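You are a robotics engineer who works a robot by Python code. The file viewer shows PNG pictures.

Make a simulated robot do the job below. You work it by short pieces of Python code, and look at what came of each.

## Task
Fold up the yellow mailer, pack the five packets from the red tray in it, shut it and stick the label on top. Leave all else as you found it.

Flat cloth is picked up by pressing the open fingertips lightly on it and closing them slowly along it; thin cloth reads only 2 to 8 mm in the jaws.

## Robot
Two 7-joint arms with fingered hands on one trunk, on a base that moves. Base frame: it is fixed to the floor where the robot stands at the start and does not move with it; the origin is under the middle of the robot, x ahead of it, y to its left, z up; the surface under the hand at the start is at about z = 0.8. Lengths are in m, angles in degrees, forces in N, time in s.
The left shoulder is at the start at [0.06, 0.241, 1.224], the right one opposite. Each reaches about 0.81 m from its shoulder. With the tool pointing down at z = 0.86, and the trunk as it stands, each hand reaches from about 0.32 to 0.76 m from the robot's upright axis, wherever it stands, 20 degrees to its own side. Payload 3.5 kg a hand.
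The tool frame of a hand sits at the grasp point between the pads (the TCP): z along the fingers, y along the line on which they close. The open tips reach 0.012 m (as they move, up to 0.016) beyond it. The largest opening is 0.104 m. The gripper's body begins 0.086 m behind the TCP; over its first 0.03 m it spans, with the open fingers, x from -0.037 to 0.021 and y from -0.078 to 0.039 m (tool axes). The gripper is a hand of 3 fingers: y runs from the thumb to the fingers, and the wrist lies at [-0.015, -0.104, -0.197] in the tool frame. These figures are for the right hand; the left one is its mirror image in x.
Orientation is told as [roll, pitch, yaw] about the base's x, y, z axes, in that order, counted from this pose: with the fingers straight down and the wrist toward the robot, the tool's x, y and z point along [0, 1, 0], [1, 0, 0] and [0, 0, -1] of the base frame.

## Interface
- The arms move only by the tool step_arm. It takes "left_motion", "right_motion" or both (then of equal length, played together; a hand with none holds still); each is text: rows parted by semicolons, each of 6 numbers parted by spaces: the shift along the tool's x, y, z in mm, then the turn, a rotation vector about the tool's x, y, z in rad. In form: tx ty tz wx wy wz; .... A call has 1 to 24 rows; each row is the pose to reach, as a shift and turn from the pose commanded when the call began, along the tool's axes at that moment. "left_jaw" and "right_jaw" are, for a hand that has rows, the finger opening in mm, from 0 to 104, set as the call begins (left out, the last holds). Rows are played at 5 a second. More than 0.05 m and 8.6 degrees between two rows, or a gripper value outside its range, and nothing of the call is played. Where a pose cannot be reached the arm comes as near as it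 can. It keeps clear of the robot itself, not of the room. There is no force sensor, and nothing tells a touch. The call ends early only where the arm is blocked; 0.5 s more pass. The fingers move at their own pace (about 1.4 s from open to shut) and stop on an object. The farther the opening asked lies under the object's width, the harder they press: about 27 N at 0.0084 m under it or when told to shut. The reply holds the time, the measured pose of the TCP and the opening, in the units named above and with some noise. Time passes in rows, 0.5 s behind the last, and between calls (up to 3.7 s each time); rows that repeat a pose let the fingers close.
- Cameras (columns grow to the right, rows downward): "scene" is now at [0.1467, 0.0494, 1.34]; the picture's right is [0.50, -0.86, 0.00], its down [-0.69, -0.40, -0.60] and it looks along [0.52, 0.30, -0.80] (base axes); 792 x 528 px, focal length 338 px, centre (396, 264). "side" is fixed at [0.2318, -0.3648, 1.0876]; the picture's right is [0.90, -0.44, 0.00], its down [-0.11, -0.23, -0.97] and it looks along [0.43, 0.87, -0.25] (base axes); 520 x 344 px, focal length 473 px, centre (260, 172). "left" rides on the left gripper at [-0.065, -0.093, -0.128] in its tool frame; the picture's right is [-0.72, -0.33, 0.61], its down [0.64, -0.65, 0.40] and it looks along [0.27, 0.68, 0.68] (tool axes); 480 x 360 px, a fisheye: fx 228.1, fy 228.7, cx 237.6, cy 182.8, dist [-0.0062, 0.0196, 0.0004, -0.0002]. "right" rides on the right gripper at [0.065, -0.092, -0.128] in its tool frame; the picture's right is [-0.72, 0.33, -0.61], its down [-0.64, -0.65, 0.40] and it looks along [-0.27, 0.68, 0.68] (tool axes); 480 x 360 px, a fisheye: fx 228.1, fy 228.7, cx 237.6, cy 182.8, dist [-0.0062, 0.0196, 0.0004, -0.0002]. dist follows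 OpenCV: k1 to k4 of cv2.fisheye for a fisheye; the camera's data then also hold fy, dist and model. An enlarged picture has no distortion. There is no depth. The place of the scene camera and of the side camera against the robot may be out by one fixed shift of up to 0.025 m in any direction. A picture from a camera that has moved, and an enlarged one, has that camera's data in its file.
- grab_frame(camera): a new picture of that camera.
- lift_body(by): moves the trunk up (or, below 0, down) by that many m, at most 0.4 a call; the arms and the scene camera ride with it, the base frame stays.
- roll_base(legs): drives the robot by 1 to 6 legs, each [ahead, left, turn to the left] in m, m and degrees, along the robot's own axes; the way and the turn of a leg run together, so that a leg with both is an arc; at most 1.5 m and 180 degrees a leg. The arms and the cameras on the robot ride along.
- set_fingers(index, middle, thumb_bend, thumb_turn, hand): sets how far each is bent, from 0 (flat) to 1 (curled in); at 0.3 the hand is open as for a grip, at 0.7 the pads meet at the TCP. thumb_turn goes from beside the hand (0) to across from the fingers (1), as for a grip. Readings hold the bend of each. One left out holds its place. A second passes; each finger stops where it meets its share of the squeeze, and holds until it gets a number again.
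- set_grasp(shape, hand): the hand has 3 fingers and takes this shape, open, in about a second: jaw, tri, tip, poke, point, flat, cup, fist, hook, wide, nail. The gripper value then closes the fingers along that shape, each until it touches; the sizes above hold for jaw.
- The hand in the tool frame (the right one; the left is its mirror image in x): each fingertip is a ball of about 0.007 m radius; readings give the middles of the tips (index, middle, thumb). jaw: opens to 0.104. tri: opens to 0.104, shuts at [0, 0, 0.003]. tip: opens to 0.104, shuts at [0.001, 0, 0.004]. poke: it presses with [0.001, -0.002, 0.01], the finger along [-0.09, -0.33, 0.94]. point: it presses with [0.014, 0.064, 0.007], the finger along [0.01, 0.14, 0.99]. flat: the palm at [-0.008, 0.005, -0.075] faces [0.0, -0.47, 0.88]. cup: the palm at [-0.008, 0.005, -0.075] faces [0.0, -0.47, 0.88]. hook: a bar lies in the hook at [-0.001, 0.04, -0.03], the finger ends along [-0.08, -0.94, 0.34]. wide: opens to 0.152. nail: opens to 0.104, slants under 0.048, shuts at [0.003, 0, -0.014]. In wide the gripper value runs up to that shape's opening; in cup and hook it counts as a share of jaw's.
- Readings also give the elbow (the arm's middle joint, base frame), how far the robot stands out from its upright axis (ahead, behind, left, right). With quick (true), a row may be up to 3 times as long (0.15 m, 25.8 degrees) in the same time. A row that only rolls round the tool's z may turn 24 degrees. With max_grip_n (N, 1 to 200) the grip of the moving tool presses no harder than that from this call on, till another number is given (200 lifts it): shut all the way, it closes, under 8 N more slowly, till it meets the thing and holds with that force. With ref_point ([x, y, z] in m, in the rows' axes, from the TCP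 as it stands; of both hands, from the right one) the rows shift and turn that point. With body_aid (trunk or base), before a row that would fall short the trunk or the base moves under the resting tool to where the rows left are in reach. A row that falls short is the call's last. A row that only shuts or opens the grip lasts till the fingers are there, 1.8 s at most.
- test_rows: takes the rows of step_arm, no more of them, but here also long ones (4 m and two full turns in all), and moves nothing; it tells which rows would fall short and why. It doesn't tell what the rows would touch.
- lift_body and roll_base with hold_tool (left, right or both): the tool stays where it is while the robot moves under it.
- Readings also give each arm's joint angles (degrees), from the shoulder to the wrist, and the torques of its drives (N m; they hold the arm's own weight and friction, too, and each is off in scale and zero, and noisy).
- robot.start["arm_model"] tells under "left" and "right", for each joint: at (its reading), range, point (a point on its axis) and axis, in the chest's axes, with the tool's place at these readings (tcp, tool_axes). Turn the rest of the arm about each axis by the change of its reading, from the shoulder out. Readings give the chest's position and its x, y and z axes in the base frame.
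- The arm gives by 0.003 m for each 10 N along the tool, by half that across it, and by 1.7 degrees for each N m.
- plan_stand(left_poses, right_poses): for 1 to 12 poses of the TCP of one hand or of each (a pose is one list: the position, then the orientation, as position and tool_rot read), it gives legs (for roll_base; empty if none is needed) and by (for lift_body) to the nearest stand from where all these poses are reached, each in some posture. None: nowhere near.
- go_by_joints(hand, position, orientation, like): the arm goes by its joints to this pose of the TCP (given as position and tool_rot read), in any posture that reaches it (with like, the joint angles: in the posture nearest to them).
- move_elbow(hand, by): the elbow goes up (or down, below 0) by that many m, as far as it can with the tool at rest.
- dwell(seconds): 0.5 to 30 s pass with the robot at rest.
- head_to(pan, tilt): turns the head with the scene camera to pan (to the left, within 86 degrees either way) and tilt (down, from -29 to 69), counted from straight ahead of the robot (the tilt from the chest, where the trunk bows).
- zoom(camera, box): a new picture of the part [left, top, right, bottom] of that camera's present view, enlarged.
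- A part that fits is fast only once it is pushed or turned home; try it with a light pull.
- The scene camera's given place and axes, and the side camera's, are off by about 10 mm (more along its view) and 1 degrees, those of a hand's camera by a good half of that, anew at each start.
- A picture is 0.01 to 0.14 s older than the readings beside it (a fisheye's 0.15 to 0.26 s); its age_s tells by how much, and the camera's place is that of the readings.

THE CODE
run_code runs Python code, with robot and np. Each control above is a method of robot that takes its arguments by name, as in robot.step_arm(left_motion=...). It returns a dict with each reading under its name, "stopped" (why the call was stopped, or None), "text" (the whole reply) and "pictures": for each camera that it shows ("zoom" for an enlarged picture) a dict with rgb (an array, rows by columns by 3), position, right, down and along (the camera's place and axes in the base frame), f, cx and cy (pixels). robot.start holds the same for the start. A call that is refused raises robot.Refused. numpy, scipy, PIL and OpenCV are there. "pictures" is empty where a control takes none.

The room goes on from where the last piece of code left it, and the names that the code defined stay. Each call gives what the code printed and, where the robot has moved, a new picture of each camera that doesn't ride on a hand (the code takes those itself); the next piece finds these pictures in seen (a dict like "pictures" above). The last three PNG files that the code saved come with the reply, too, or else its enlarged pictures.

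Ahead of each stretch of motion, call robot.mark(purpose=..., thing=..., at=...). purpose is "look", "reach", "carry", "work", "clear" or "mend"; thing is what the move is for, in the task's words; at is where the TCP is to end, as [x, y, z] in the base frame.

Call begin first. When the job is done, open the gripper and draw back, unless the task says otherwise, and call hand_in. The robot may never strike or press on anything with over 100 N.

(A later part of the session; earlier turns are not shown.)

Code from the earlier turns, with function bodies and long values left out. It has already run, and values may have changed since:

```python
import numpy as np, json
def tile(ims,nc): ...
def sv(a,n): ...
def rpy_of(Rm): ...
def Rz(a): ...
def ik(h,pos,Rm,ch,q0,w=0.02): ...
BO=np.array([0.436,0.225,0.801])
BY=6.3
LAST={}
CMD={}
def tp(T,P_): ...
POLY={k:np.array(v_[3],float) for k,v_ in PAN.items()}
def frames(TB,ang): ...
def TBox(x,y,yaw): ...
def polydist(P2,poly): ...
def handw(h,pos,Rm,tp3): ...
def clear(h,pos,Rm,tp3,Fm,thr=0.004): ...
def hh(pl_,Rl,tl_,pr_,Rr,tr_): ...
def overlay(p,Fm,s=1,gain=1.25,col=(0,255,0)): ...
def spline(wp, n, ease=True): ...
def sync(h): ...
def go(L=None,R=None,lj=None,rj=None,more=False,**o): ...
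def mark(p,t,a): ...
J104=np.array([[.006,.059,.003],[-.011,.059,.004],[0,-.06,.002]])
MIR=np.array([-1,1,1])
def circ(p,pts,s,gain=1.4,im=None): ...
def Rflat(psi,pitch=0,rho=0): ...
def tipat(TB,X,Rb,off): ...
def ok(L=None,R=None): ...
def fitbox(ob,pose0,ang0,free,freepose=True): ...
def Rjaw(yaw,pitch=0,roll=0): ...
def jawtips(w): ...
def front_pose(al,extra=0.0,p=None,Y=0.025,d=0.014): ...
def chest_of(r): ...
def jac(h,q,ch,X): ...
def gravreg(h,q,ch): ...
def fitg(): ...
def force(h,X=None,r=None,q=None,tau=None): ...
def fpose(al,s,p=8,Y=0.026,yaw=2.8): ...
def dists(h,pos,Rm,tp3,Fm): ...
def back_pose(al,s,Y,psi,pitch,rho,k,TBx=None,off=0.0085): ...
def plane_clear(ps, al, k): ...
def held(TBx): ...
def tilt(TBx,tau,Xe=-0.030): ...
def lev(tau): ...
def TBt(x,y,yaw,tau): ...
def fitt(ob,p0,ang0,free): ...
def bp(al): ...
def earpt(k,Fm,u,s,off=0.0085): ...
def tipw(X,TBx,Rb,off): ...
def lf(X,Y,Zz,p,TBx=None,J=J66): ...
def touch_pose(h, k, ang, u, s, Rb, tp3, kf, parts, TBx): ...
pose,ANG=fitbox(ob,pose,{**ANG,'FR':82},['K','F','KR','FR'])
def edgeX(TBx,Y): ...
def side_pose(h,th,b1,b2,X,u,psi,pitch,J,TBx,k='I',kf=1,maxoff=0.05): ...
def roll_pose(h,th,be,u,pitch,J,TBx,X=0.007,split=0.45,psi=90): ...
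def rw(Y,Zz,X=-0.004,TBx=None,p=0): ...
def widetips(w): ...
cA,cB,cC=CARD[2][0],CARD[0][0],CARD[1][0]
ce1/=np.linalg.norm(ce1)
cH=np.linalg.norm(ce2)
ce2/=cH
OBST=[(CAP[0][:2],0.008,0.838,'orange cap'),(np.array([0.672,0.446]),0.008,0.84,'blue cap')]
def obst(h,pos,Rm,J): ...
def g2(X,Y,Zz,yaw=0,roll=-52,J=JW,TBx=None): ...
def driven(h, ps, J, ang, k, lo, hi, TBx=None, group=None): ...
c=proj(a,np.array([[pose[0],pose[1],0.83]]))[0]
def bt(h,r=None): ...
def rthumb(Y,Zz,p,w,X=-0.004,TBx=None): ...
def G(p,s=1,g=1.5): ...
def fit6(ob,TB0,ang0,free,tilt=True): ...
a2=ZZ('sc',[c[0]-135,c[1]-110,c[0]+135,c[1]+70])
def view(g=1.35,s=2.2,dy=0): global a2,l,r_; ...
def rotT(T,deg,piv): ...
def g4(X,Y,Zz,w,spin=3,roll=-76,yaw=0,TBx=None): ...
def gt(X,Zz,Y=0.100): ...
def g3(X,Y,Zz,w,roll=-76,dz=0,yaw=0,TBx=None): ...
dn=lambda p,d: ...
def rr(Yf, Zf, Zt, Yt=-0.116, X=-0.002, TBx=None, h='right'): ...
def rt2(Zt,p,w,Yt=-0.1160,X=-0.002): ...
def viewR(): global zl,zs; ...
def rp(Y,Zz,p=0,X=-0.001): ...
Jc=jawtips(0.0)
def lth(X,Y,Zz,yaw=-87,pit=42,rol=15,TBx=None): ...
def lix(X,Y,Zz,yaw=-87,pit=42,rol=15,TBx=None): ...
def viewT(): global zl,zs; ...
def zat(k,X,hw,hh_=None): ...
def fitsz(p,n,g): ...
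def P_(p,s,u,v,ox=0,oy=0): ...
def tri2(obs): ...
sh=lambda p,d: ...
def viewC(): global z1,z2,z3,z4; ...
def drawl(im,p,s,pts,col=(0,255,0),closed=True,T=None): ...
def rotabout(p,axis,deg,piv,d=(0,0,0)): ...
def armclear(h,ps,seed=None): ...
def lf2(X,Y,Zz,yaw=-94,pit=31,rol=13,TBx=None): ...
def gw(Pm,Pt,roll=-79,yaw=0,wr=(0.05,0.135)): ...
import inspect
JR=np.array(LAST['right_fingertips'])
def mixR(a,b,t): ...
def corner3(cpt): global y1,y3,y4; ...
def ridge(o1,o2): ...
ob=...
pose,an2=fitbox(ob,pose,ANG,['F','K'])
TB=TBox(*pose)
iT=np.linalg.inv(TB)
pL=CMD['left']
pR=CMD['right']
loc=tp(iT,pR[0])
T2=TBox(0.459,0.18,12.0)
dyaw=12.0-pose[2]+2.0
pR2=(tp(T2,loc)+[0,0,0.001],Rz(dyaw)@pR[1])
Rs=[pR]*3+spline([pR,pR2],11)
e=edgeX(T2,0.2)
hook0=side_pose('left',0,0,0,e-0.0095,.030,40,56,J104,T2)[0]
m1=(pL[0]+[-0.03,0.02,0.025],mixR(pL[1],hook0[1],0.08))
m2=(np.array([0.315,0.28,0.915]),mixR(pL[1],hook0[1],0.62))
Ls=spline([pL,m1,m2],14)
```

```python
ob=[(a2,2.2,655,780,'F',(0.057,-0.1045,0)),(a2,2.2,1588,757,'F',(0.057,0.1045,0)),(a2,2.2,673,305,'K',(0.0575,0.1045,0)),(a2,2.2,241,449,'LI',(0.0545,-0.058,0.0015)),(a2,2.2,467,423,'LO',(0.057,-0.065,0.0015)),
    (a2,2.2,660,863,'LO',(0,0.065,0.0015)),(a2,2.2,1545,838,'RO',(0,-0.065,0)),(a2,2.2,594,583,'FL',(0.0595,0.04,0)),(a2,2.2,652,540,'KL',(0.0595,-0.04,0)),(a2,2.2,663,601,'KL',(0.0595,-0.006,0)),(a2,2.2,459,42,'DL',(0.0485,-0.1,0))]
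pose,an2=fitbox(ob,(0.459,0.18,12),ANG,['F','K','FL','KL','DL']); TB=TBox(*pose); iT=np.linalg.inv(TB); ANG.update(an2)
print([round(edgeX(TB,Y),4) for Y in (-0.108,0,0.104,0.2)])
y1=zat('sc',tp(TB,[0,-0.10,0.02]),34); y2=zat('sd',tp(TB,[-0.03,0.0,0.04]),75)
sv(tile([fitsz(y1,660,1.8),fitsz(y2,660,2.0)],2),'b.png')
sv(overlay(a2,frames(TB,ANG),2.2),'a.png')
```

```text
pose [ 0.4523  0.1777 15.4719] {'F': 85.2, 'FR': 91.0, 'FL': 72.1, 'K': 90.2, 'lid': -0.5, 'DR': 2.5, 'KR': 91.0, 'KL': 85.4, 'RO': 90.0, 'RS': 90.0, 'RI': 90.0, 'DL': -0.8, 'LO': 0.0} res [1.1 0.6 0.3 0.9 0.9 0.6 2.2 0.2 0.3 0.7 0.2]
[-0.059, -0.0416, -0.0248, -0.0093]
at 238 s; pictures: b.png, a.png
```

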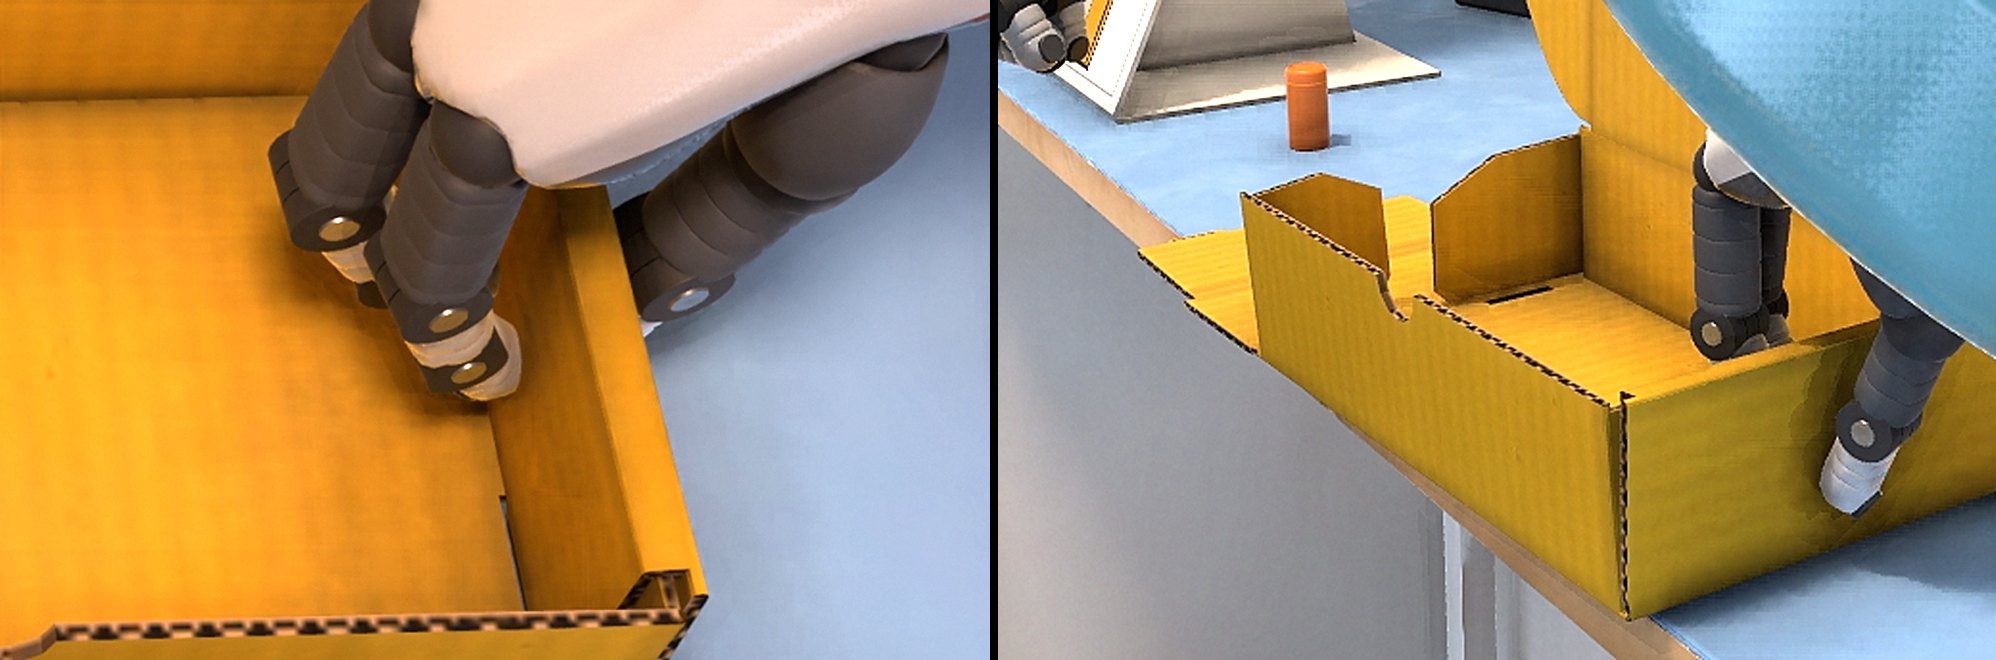

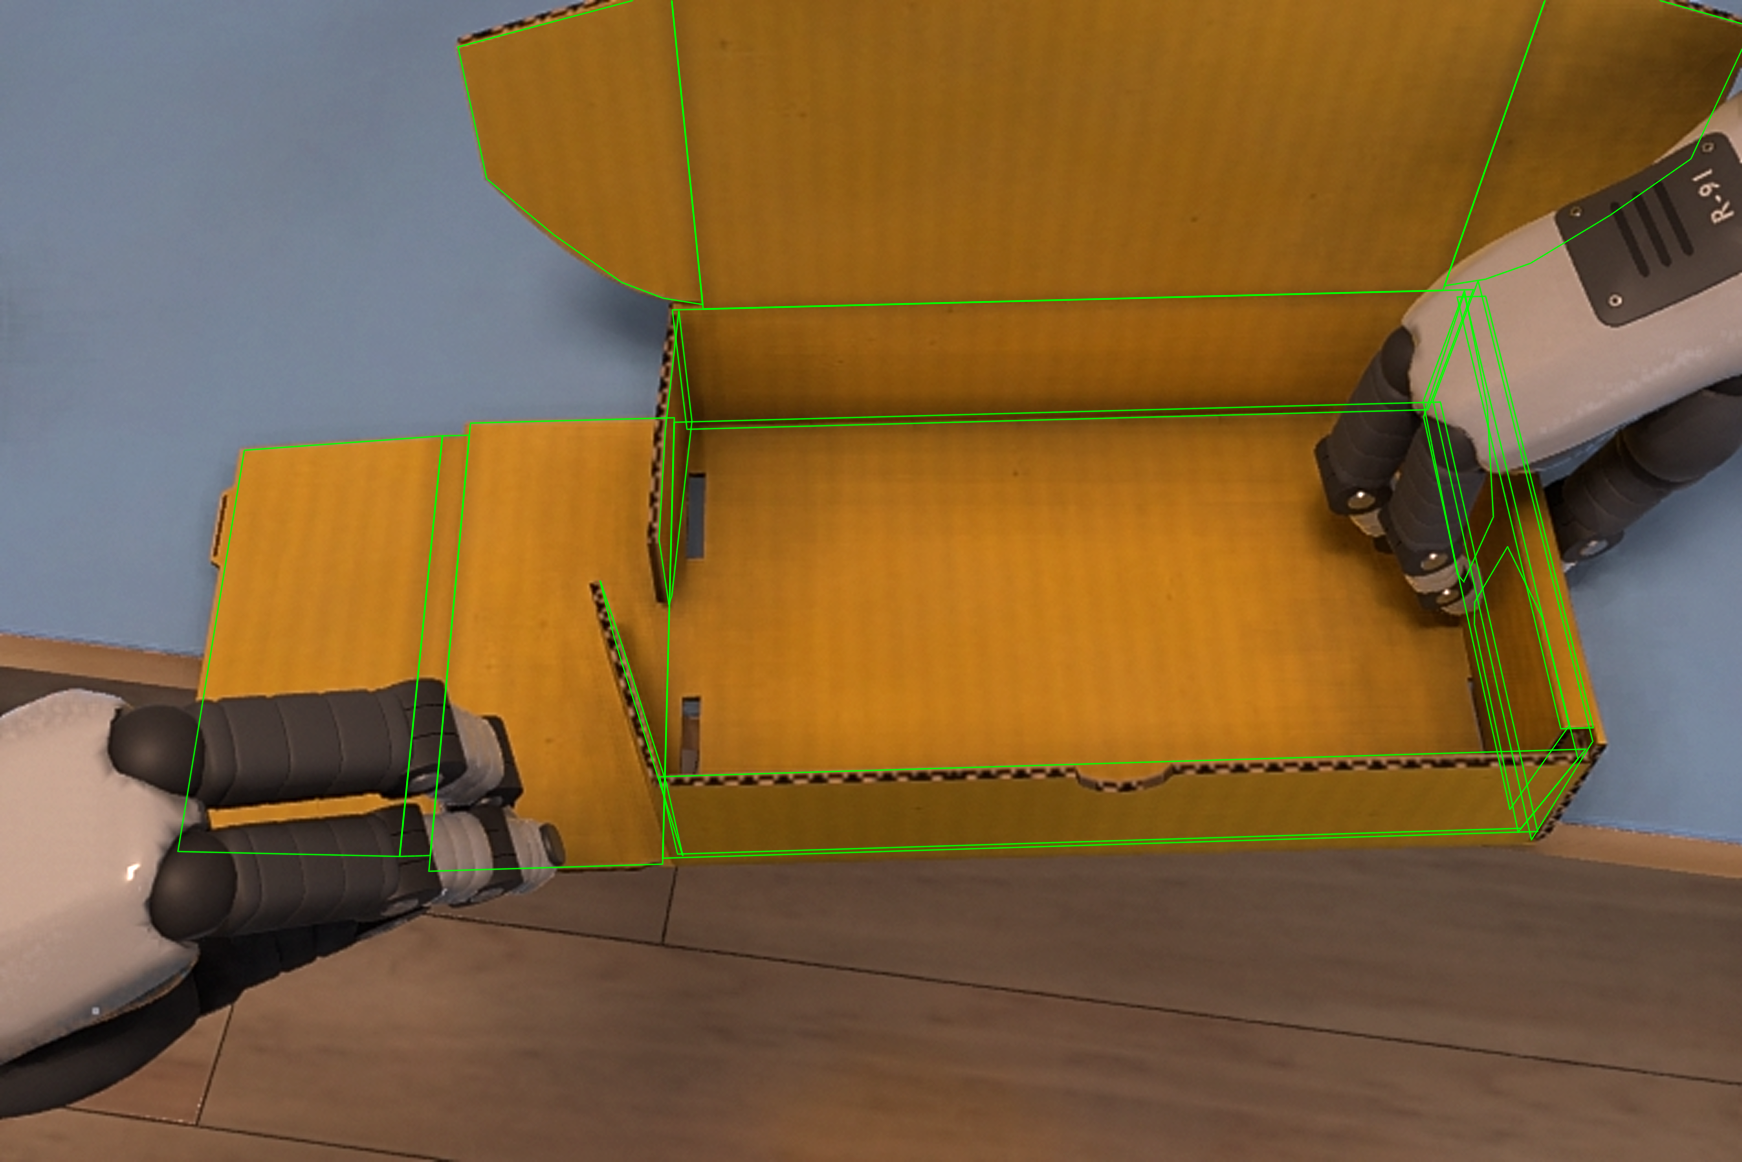

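```python
pL=CMD['left']; pR=CMD['right']
Jw=np.array([[.006,.004,.0045],[-.009,.001,.002],[0,-.003,.002]])
def li(X,Y,Zz,yaw,pit,rol): return tipat(TB,(X,Y,Zz),Rjaw(yaw,pit,rol),Jw[0]*MIR)
def earang(p,J=Jw):
    Pw,rad,nm=handw('left',*p,J)
    for a in np.arange(72,182,1.0):
        T=frames(TB,{**ANG,'FL':a})['FL']; l=(Pw-T[:3,3])@T[:3,:3]; d=np.hypot(polydist(l[:,:2],POLY['FL']),l[:,2])-0.0015-rad
        tipl=l[nm=='index'][-1]
        if d.min()>0 and tipl[2]<0: return a
    return 999
wa=[pL,li(-0.070,0.152,0.075,-82,45,8),li(-0.040,0.143,0.038,-88,38,6),li(-0.034,0.115,0.032,-90,36,6),li(-0.036,0.085,0.032,-93,35,6),li(-0.042,0.067,0.032,-95,35,6),li(-0.049,0.058,0.032,-96,35,6)]
A_=spline(wa[:3],6,ease=False)+spline(wa[2:],7,ease=False)
wb=[wa[-1],li(-0.041,0.072,0.036,-94,35,6),li(-0.038,0.11,0.048,-88,38,6),li(-0.06,0.165,0.06,-76,44,5),li(-0.118,0.205,0.045,-58,50,2)]
B_=spline(wb,10)
for i,p in enumerate(A_+B_):
    a=earang(p); Fm=frames(TB,{**ANG,'FL':min(a,180)})
    print(i,np.round(tp(iT,p[0])*1000),a,clear('left',*p,Jw,Fm,0.005),obst('left',*p,Jw)['card'],armclear('left',p)[0])
print(ok(A_+B_))
```

```text
0 [-93. 148. 104.] 72.0 [] 211 207
1 [-80. 156.  92.] 72.0 [] 188 184
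2 [-69. 160.  80.] 72.0 [] 166 162
3 [-58. 157.  67.] 72.0 [] 146 142
4 [-47. 154.  54.] 72.0 [] 126 122
5 [-35. 149.  40.] 72.0 [] 106 102
6 [-31. 137.  36.] 72.0 [] 105 101
7 [-29. 125.  34.] 81.0 ['FL/index:0', 'FL/middle:1'] 107 103
8 [-28. 112.  34.] 103.0 ['FL/index:0'] 111 107
9 [-29.  99.  34.] 125.0 ['FL/index:0'] 117 113
10 [-31.  86.  34.] 144.0 ['FL/index:1'] 125 121
11 [-35.  74.  34.] 158.0 ['FL/index:0'] 133 128
12 [-43.  64.  34.] 172.0 ['F/index:5', 'FL/index:0'] 143 136
13 [-37.  72.  36.] 161.0 ['FL/index:0'] 136 131
14 [-34.  85.  40.] 147.0 ['FL/index:0'] 129 125
15 [-32. 103.  46.] 121.0 ['FL/index:0'] 123 119
16 [-34. 127.  52.] 77.0 ['FL/index:1', 'FL/middle:3'] 123 119
17 [-44. 155.  59.] 72.0 [] 137 133
18 [-60. 176.  61.] 72.0 [] 161 158
19 [-77. 192.  58.] 72.0 [] 184 185
20 [-93. 203.  54.] 72.0 [] 201 208
21 [-106.  209.   49.] 72.0 [] 214 226
22 [-116.  213.   45.] 72.0 [] 225 241
True
at 238 s; pictures: scene, side
```

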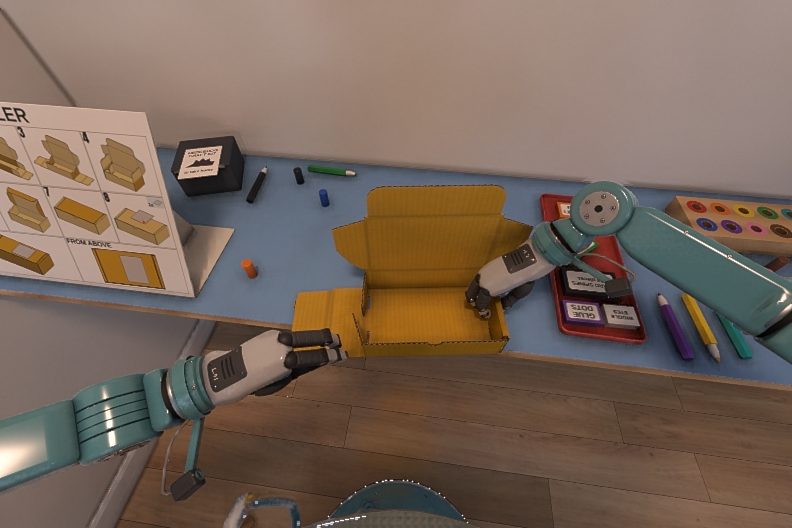

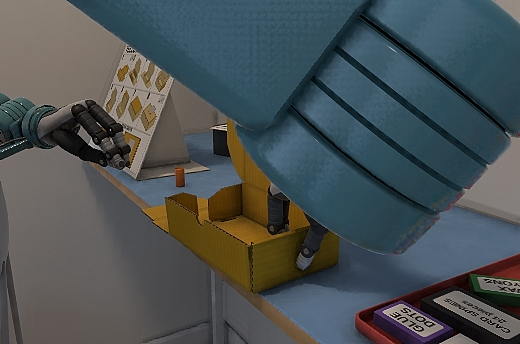

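```python
Rs=[dn(pR,d) for d in (0,0.001,0.003,0.006,0.009,0.012,0.0135)]
assert ok(A_,Rs)
mark('work','yellow mailer',A_[-1][0]); r=go(A_,Rs,more=True)
print(bt('left'),force('left'),force('right'))
view(dy=25)
```

```text
t 240.8 stopped: None
left: p[0.3927, 0.2259, 0.8353] r[6.3, -35.3, -80.8] w0.0 b[0.7, 0.72, 0.75, 1.0] q[56.6, 43.7, -93.7, 96.9, -20.1, 23.9, 60.6] dev mm [-1.3 -1.6  0.9] deg [-0.3 -0.3 -0.1]
   tips(tool) [[-0.0054, 0.0035, 0.0041], [0.0085, 0.0001, 0.0019], [0.0007, 0.0002, -0.0003]] tau [8.02, 1.55, 4.69, 3.92, 0.38, 0.52, 0.08] elbow [0.1848, 0.5976, 1.0695]
right: p[0.4823, 0.0776, 0.8225] r[-0.4, -0.3, 111.4] w0.0089 b[0.7, 0.7, 0.67, 1.0] q[47.5, 36.7, -55.9, 88.0, 86.7, -71.2, -66.6] dev mm [-0.3 -0.7 10.5] deg [ 0.4 -0.3 -0.1]
   tips(tool) [[0.0049, 0.0101, 0.0027], [-0.0114, 0.0073, 0.0022], [0.0027, -0.0091, 0.0023]] tau [5.49, 3.73, -0.97, -0.6, -1.42, -0.15, -0.03] elbow [0.3432, -0.2153, 1.0416]
[[-50.1  57.4  33. ]
 [-36.1  60.8  34.1]
 [-43.9  62.4  35.2]] [1.  1.3 0.1] [-0.6 -2.  21.6]
at 241 s; pictures: scene, side, b.png, a.png
```

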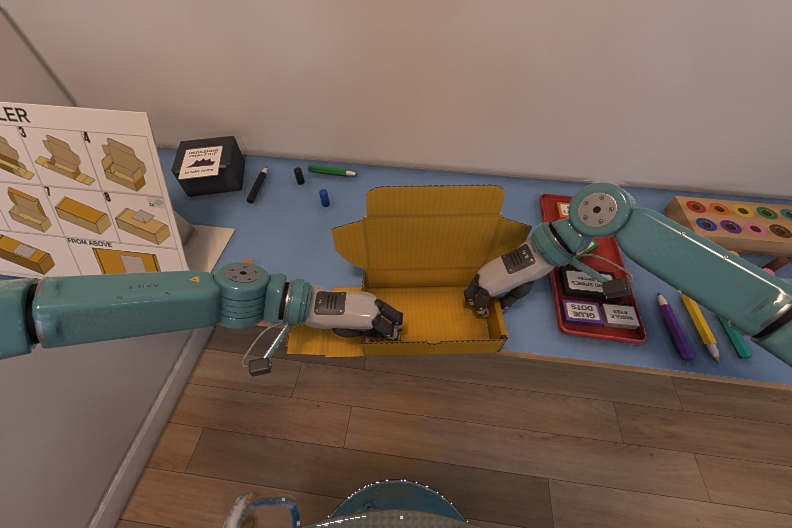

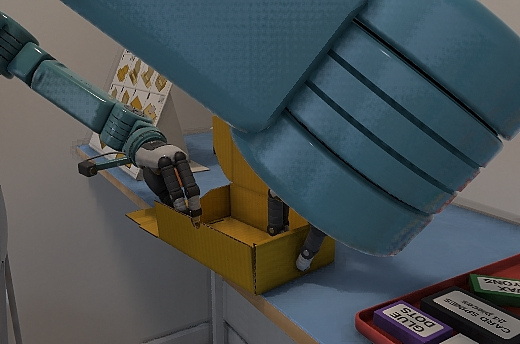

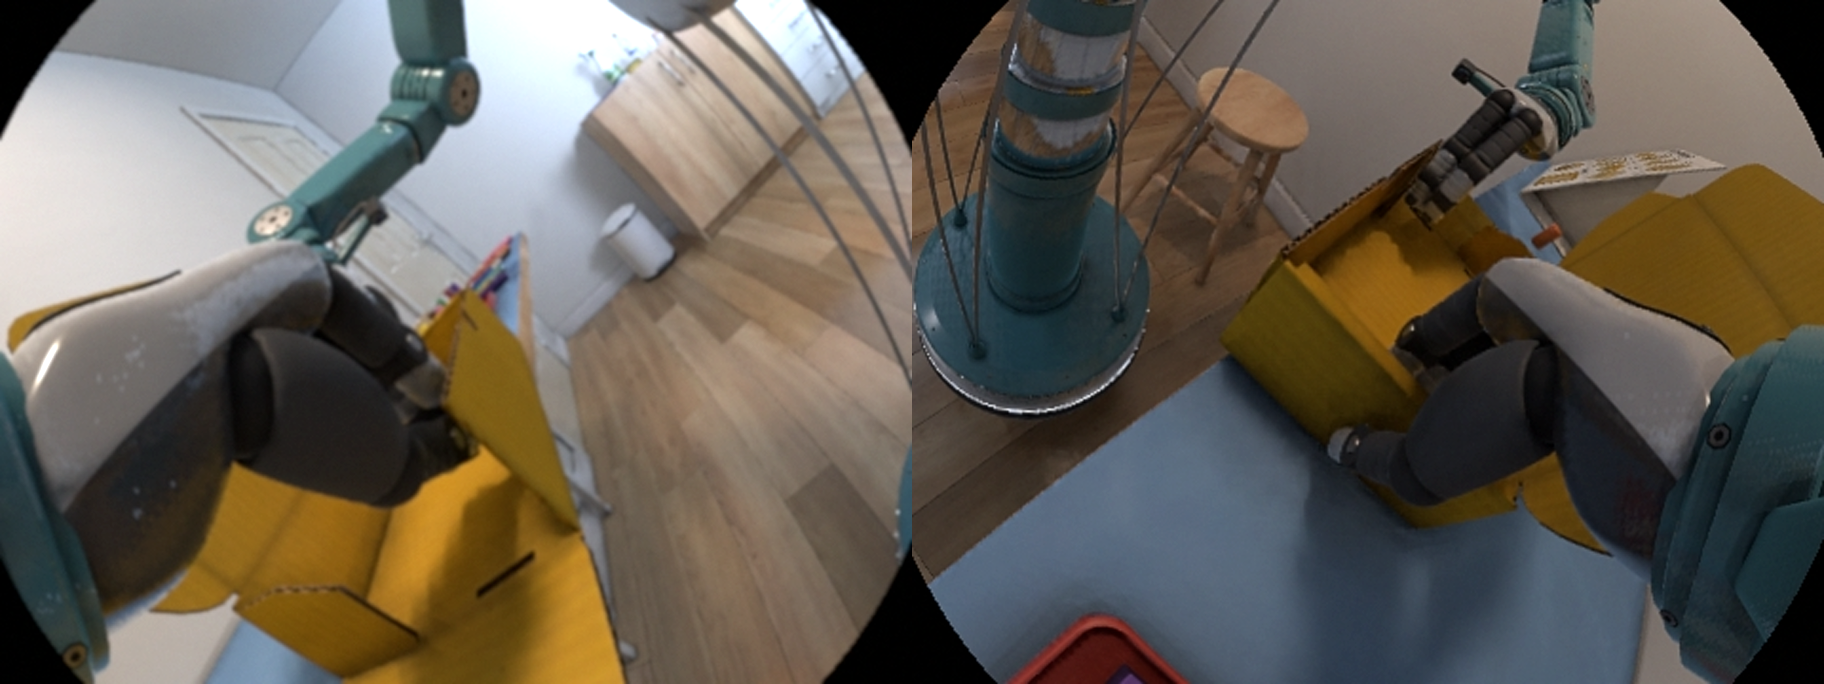

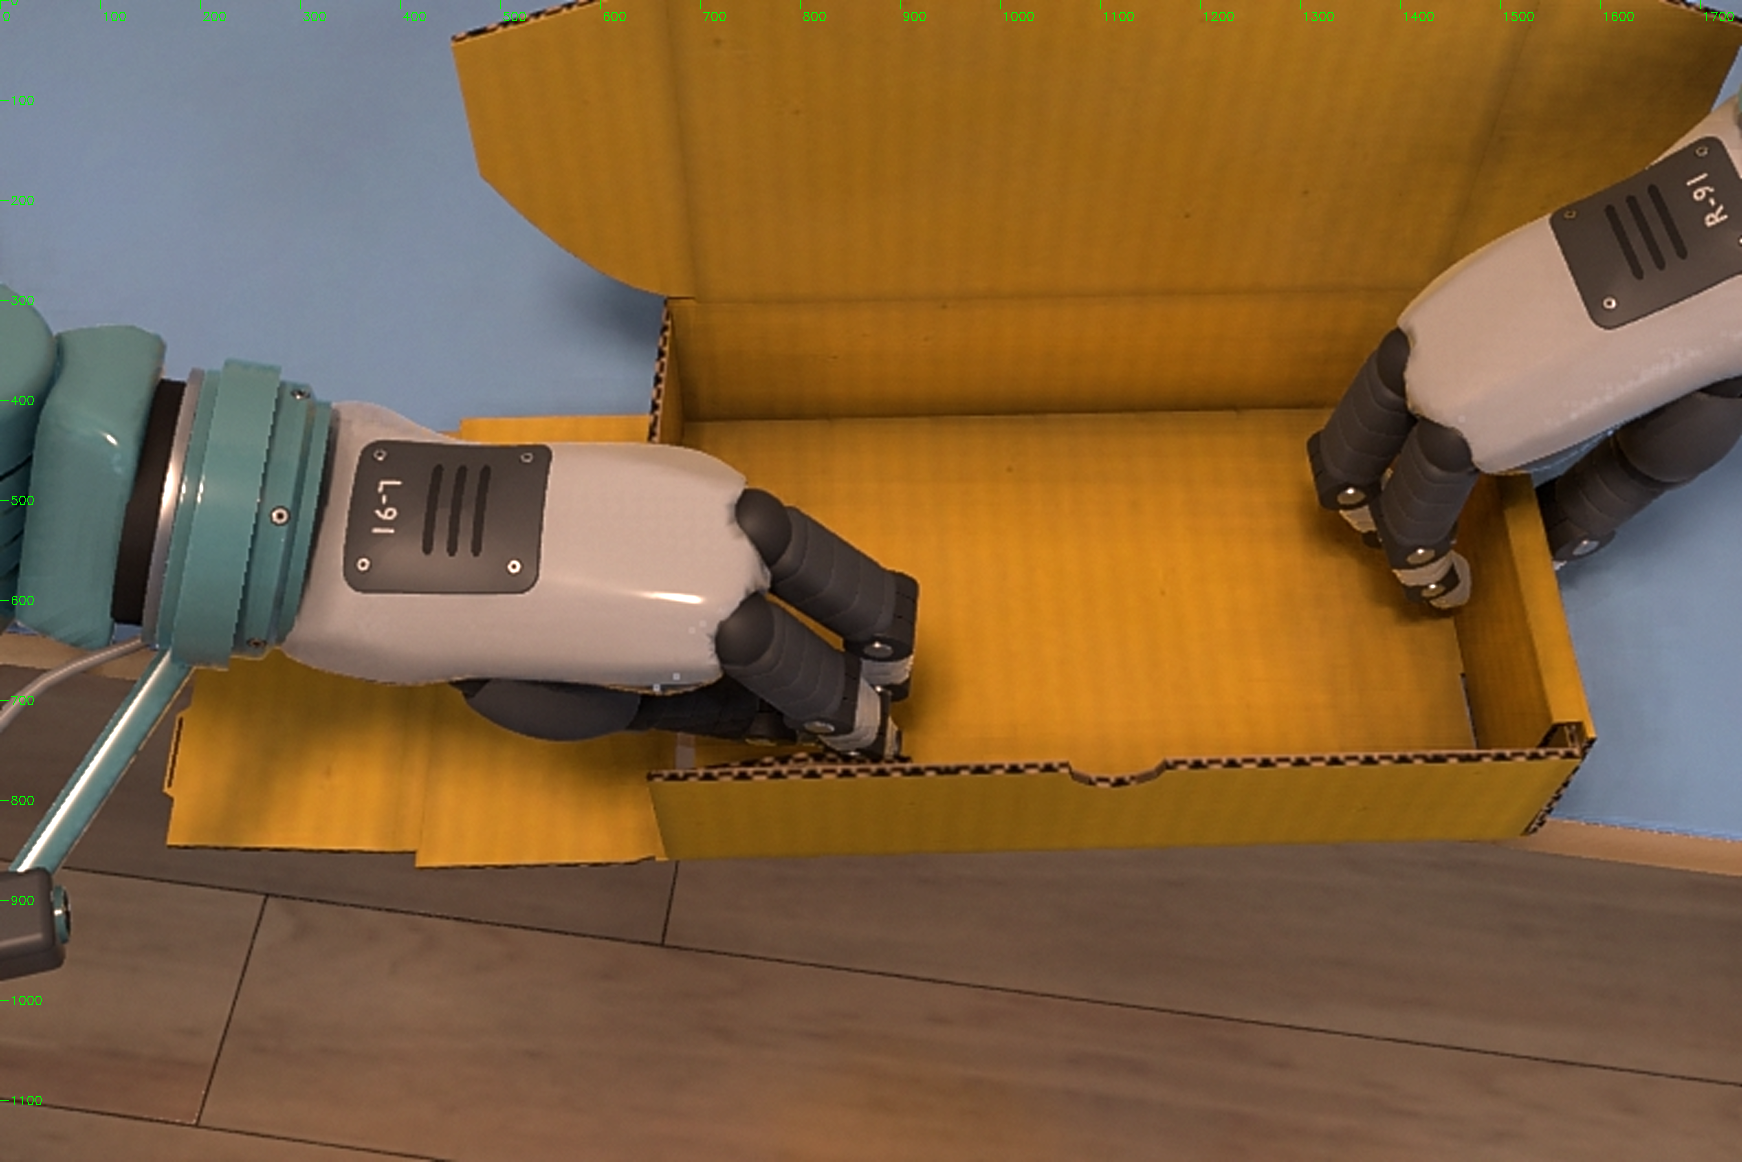

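```python
pR=CMD['right']
Rs=[pR]*4+[dn(pR,-d) for d in (0.002,0.005,0.008,0.011,0.0125,0.013)]
assert ok(B_,Rs)
mark('clear','yellow mailer',B_[-1][0]); r=go(B_,Rs)
print(force('right'))
view(dy=25)
```

```text
t 243.2 stopped: None
left: p[0.2848, 0.3516, 0.8458] r[2.3, -50.2, -43.2] w0.0 b[0.7, 0.72, 0.75, 1.0] q[-14.6, 64.3, -41.7, 113.9, 27.0, 33.6, 0.1] dev mm [ 1.5 -0.6  0.3] deg [ 0.  -0.3 -0.4]
right: p[0.4827, 0.0771, 0.8242] r[0.1, -0.1, 111.3] w0.0081 b[0.69, 0.7, 0.67, 1.0] q[48.8, 37.6, -57.5, 89.0, 87.5, -70.6, -65.4] dev mm [ 0.1 -1.2 -0.8] deg [ 0.1  0.1 -0.2]
[ 0.1 -0.7  0.4]
at 243 s; pictures: scene, side, b.png, a.png
```

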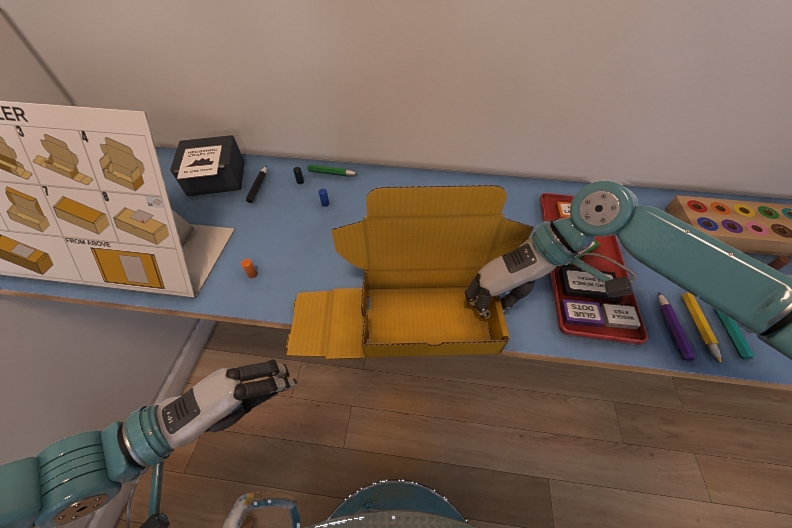

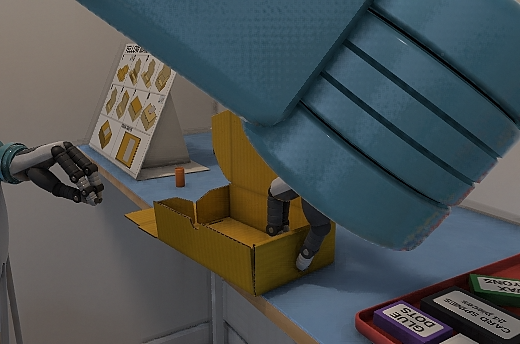

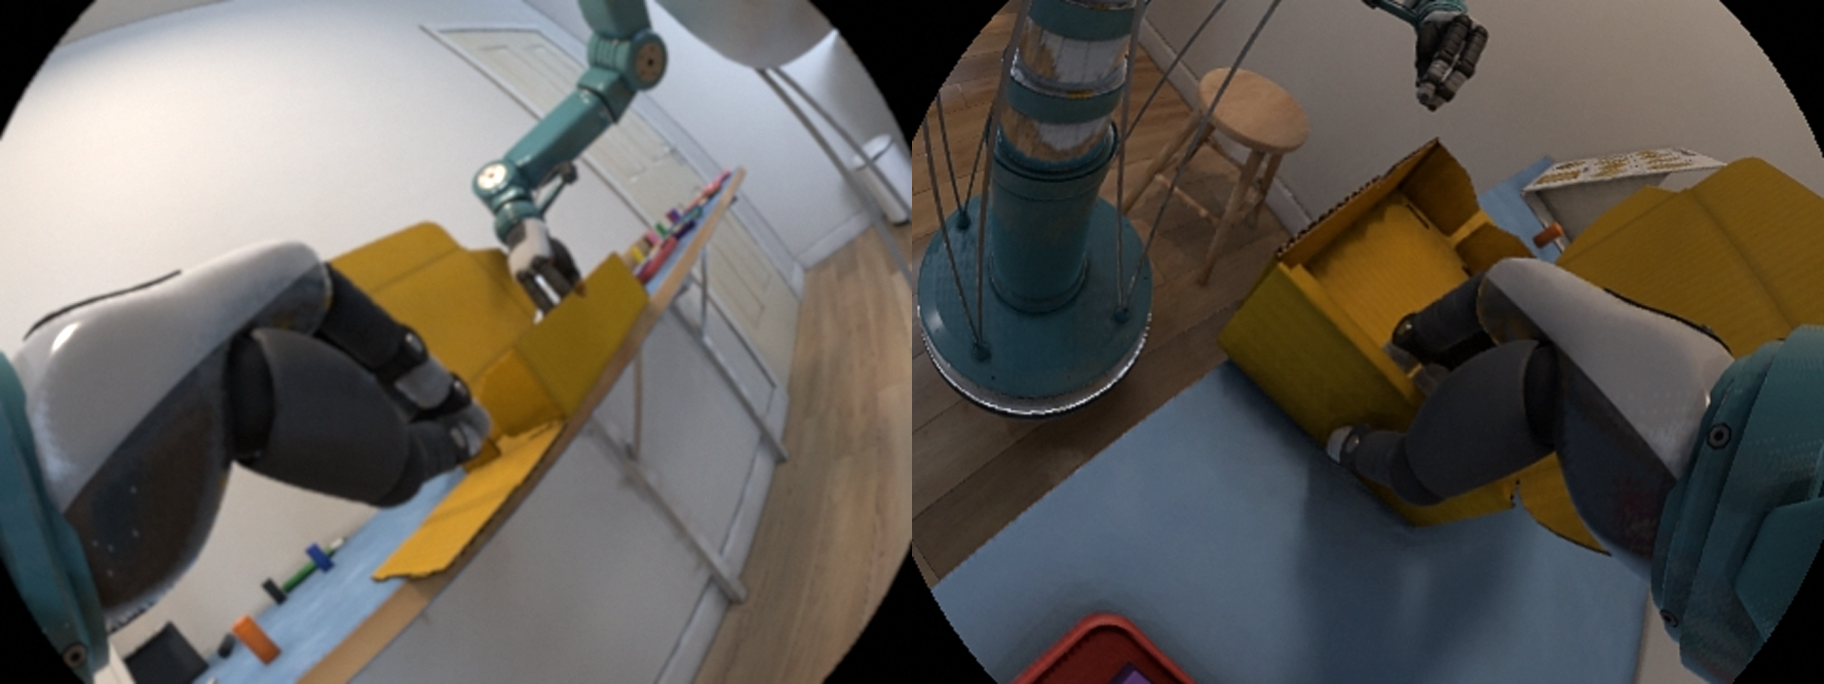

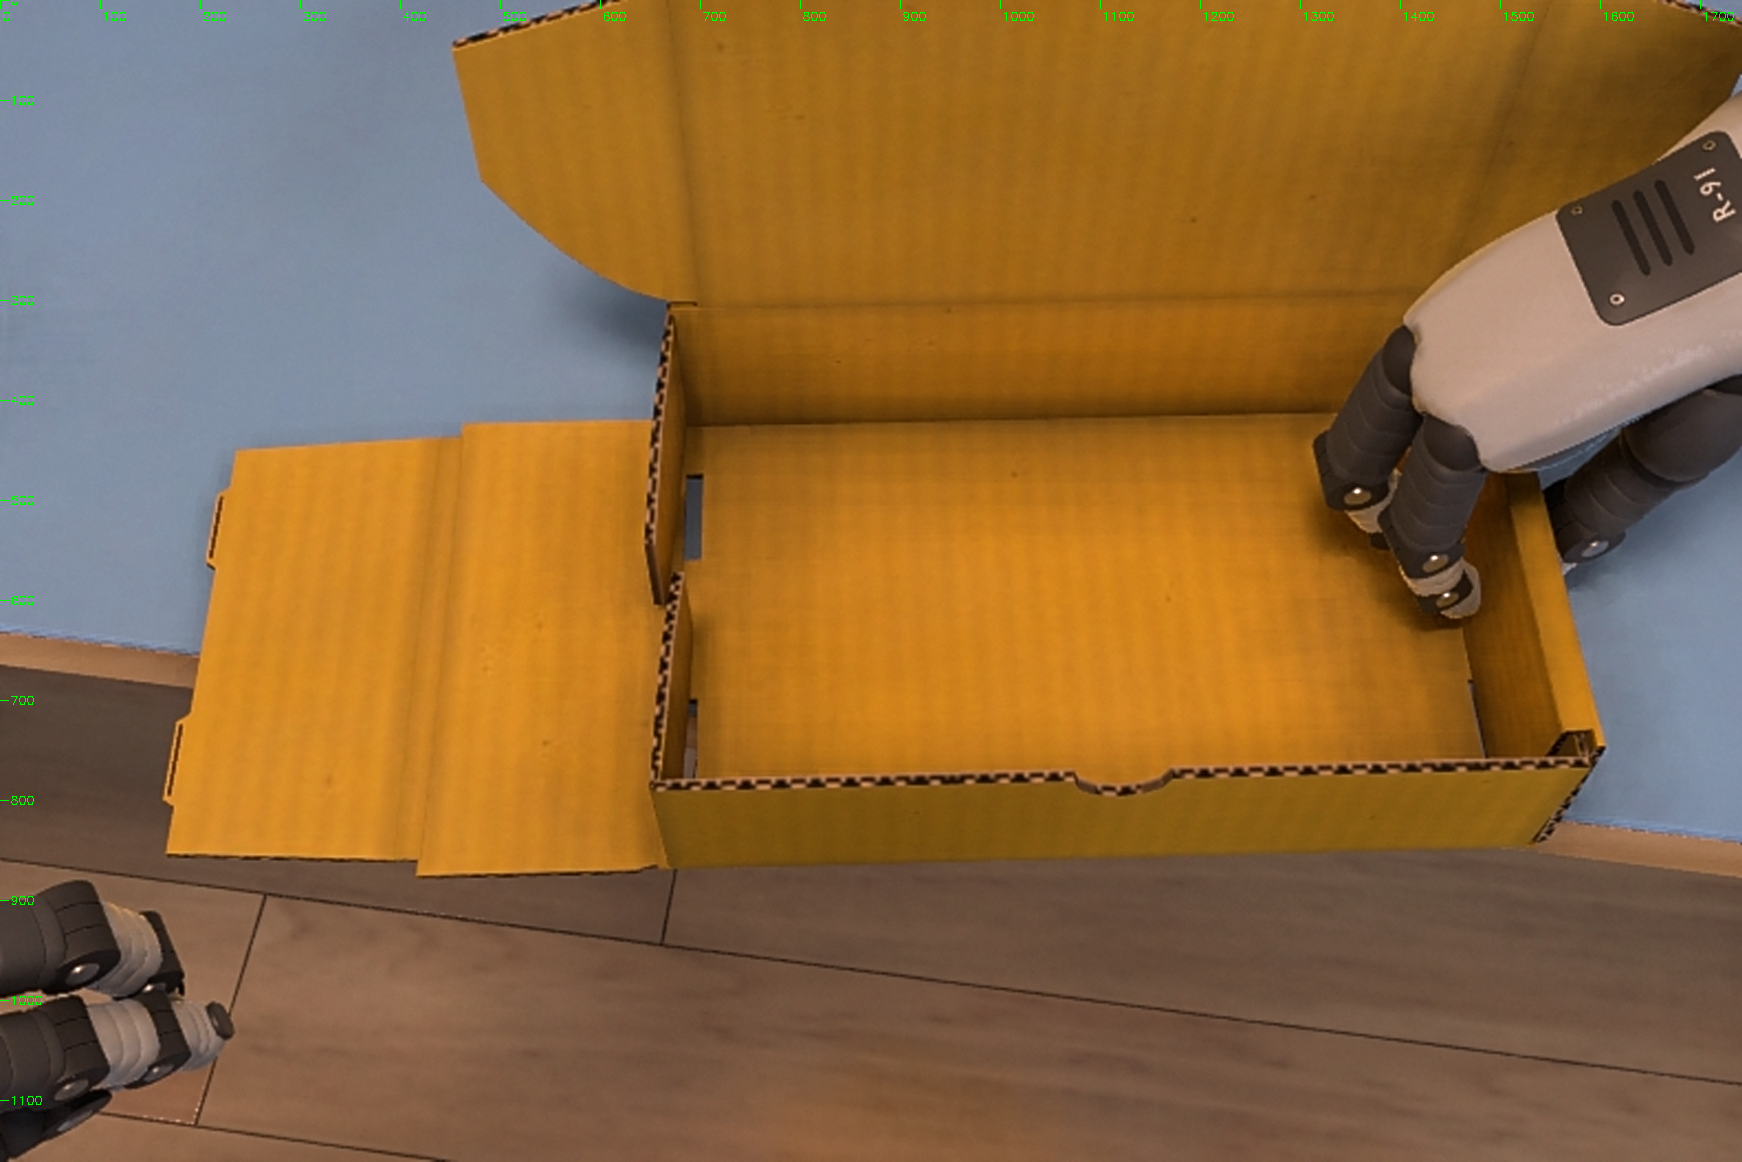

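```python
ob=[(a2,2.2,653,786,'F',(0.057,-0.1045,0)),(a2,2.2,1588,761,'F',(0.057,0.1045,0)),(a2,2.2,671,307,'K',(0.0575,0.1045,0)),(a2,2.2,236,450,'LI',(0.0545,-0.058,0.0015)),(a2,2.2,463,425,'LO',(0.057,-0.065,0.0015)),
    (a2,2.2,167,853,'LI',(0.0545,0.058,0.0015)),(a2,2.2,418,875,'LO',(0.057,0.065,0.0015)),(a2,2.2,1543,841,'RO',(0,-0.065,0)),(a2,2.2,681,574,'FL',(0.0595,0.04,0)),(a2,2.2,648,543,'KL',(0.0595,-0.04,0))]
pose,an2=fitbox(ob,pose,ANG,['F','K','FL','KL']); TB=TBox(*pose); iT=np.linalg.inv(TB); ANG.update(an2)
print([round(edgeX(TB,Y),4) for Y in (-0.108,0,0.104,0.2)])
key=np.array([(0,-0.032,.026,48,60),(12,-0.030,.028,52,57),(25,-0.024,.032,58,52),(40,-0.015,.037,66,45),(60,-0.004,.042,78,36),(87,.007,.046,90,28)])
def hookp(th):
    X,u,psi,pit=[np.interp(th,key[:,0],key[:,i]) for i in range(1,5)]
    return side_pose('left',th,0,0,X,u,psi,pit,J104,TB)
for th in (0,6,12,18,25,32,40,50,60,70,80,87):
    ps,ang,c_=hookp(th); print(th,np.round(ps[0],3),c_,obst('left',*ps,J104),armclear('left',ps)[0],clear('left',*ps,J104,frames(TB,ang),0.008))
```

```text
pose [ 0.4509  0.1783 15.4367] {'F': 84.9, 'FR': 91.0, 'FL': 94.0, 'K': 90.6, 'lid': -0.5, 'DR': 2.5, 'KR': 91.0, 'KL': 85.5, 'RO': 90.0, 'RS': 90.0, 'RI': 90.0, 'DL': -0.8, 'LO': 0.0} res [0.4 0.5 0.9 0.7 0.7 1.  1.1 2.  0.4 0.1]
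[-0.0576, -0.0402, -0.0235, -0.008]
0 [0.334 0.37  0.717] ('middle1', array([56., 56.]), 36) {'orange cap': 165, 'blue cap': 301, 'card': 182} 216 ['LI/middle1:-0', 'LI/middle:-0']
6 [0.333 0.376 0.731] ('middle1', array([60., 53.]), 33) {'orange cap': 161, 'blue cap': 300, 'card': 173} 203 ['LI/middle1:-0', 'LI/middle:-0']
12 [0.333 0.379 0.748] ('middle', array([58., 48.]), 27) {'orange cap': 158, 'blue cap': 299, 'card': 166} 192 ['LI/middle1:0', 'LI/middle:-0']
18 [0.334 0.384 0.764] ('middle', array([57., 40.]), 23) {'orange cap': 154, 'blue cap': 297, 'card': 156} 177 ['LI/index:8', 'LI/middle1:3', 'LI/middle:-0']
25 [0.337 0.386 0.782] ('middle', array([61., 35.]), 19) {'orange cap': 151, 'blue cap': 293, 'card': 144} 163 ['LI/index1:5', 'LI/index:5', 'LI/middle1:8', 'LI/middle:0']
32 [0.342 0.389 0.8  ] ('middle', array([59., 27.]), 16) {'orange cap': 146, 'blue cap': 289, 'card': 133} 149 ['LI/index1:6', 'LI/index:3', 'LI/middle:-0']
40 [0.348 0.389 0.818] ('index', array([33., 31.]), 13) {'orange cap': 142, 'blue cap': 285, 'card': 127} 139 ['LI/index:-0', 'LI/middle:0']
50 [0.357 0.387 0.838] ('index', array([37., 26.]), 13) {'orange cap': 136, 'blue cap': 281, 'card': 118} 125 ['LI/index:-0', 'LI/middle:2']
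60 [0.369 0.382 0.857] ('index', array([41., 21.]), 12) {'orange cap': 130, 'blue cap': 279, 'card': 108} 109 ['LI/index:0', 'LI/middle:3']
70 [0.379 0.371 0.871] ('index', array([44., 17.]), 11) {'orange cap': 128, 'blue cap': 279, 'card': 100} 97 ['LI/index:0', 'LI/middle:2']
80 [0.391 0.357 0.882] ('index', array([46., 13.]), 9) {'orange cap': 126, 'blue cap': 281, 'card': 90} 86 ['LI/index:-0', 'LI/middle:1']
87 [0.4   0.347 0.888] ('middle', array([46., -7.]), 8) {'orange cap': 127, 'blue cap': 275, 'card': 84} 80 ['LI/index:0', 'LI/middle:0']
at 243 s; pictures: none, as the robot has not moved
```

```python
pL=CMD['left']; pR=CMD['right']
h0=hookp(0)[0]; pre=dn(h0,0.011)
Ls=spline([pL,(sh(h0,(-0.068,0.004,0.07))[0],mixR(pL[1],h0[1],0.6)),sh(h0,(-0.058,0.004,0.0)),sh(h0,(-0.03,0.002,-0.014)),pre],14)
def rh(X,Y,Zz,yaw=84,pit=12): return tipat(TB,(X,Y,Zz),Rjaw(yaw,pit),np.array([0,0,0.003]))
hold=rh(0.004,-0.008,0.0165)
Rs=[pR,dn(pR,-0.004)]+spline([dn(pR,-0.004),dn(pR,-0.036),(rh(0.002,-0.088,0.078)[0],mixR(pR[1],hold[1],0.3)),(rh(0.003,-0.04,0.072)[0],mixR(pR[1],hold[1],0.75)),rh(0.004,-0.012,0.04),hold],12,ease=False)
Fm=frames(TB,ANG)
for i,(a,b) in enumerate(zip(Ls,Rs)):
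    JL=widetips(min(0.104,0.016*(i+2)))
    print(i,np.round(a[0],3),clear('left',*a,JL,Fm,0.012),np.round(tp(iT,b[0])*1000),clear('right',*b,jawtips(0.028),Fm,0.008))
print(ok(Ls,Rs))
```

```text
0 [0.28  0.353 0.839] [] [   4. -105.   24.] ['DR/wrist:4', 'RI/index:7']
1 [0.277 0.353 0.831] [] [   4. -105.   28.] ['DR/wrist:5', 'RI/index:7']
2 [0.273 0.354 0.82 ] [] [   4. -105.   44.] ['RI/index:7']
3 [0.269 0.354 0.807] [] [   4. -105.   58.] ['RS/index:8', 'RI/index:7']
4 [0.267 0.355 0.791] [] [   3. -101.   72.] []
5 [0.267 0.356 0.771] [] [  2. -89.  81.] []
6 [0.269 0.357 0.748] [] [  2. -76.  80.] []
7 [0.273 0.357 0.728] [] [  2. -60.  79.] []
8 [0.278 0.358 0.714] [] [  3. -46.  76.] []
9 [0.294 0.362 0.705] [] [  3. -34.  71.] []
10 [0.308 0.364 0.703] [] [  4. -22.  61.] []
11 [0.318 0.366 0.703] [] [  4. -14.  47.] []
12 [0.326 0.368 0.704] [] [  4. -10.  34.] []
13 [0.334 0.37  0.706] ['LI/middle1:12', 'LI/middle:12'] [ 4. -9. 19.] ['base/thumb:2', 'table/thumb:5']
True
at 243 s; pictures: scene, side
```

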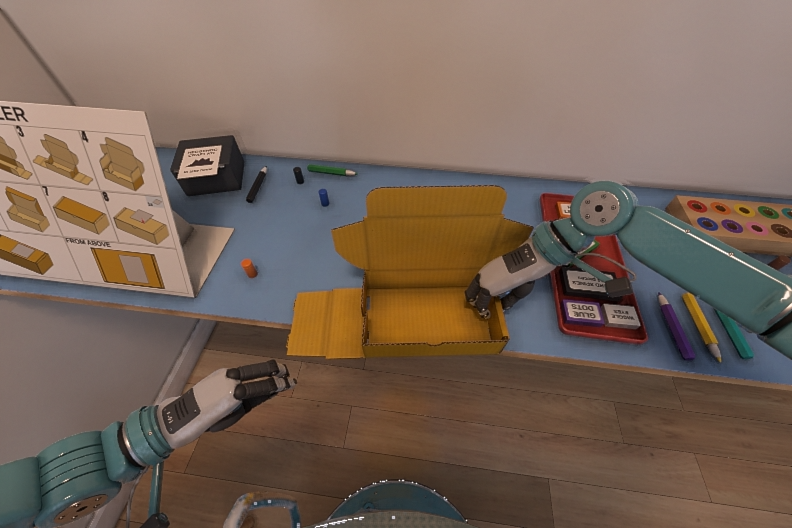

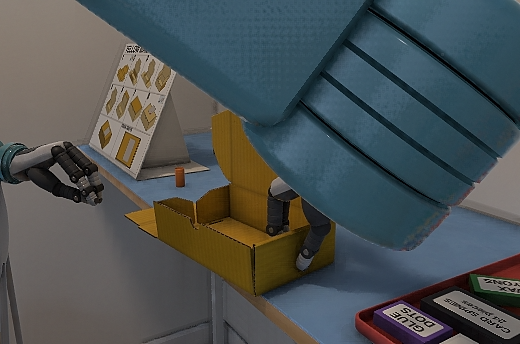

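```python
hold=rh(0.004,-0.008,0.022)
Rs=[pR,dn(pR,-0.004)]+spline([dn(pR,-0.004),dn(pR,-0.038),(rh(0.002,-0.088,0.079)[0],mixR(pR[1],hold[1],0.3)),(rh(0.003,-0.04,0.072)[0],mixR(pR[1],hold[1],0.75)),rh(0.004,-0.012,0.042),hold],12,ease=False)
assert ok(Ls,Rs)
mark('reach','yellow mailer',Ls[-1][0]); r=go(Ls,Rs,lj=104,rj=28,more=True)
print(bt('left'),bt('right'),force('left'),force('right'))
view(dy=25)
```

```text
t 246.9 stopped: None
left: p[0.334, 0.3688, 0.7055] r[0.3, -60.2, -33.0] w0.1024 b[0.32, 0.3, 0.3, 0.97] q[3.8, 33.2, -50.7, 57.4, 15.3, 64.9, 10.2] dev mm [ 0.5 -0.8 -0.4] deg [ 0.  -0.2 -0.2]
   tips(tool) [[-0.005, 0.0549, 0.0042], [0.0111, 0.0598, 0.0039], [-0.0006, -0.0591, 0.002]] tau [2.24, 4.23, 1.99, 2.92, 0.15, 0.87, -0.03] elbow [0.0224, 0.5199, 0.9604]
right: p[0.4575, 0.1704, 0.8254] r[0.2, -12.1, 99.3] w0.0311 b[0.59, 0.59, 0.57, 1.0] q[41.9, 30.9, -55.2, 92.3, 82.9, -56.5, -53.1] dev mm [ 0.5 -0.7 -0. ] deg [ 0.1  0.2 -0.1]
   tips(tool) [[0.0064, 0.021, 0.0034], [-0.0105, 0.0212, 0.0043], [0.0021, -0.0217, 0.001]] tau [12.57, 1.38, 4.05, 4.28, 0.52, 0.29, 0.24] elbow [0.3273, -0.1943, 1.0116]
[[ -45.2  188.3  -49.5]
 [ -31.7  197.4  -45. ]
 [ -80.8  235.  -147.3]] [[  0.2  12.4  26. ]
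 [ 17.   11.   25.1]
 [ -0.1 -30.1  19.4]] [ 0.5 -0.1 -0.2] [ 0.5 -0.4  0.2]
at 247 s; pictures: scene, side, b.png, a.png
```

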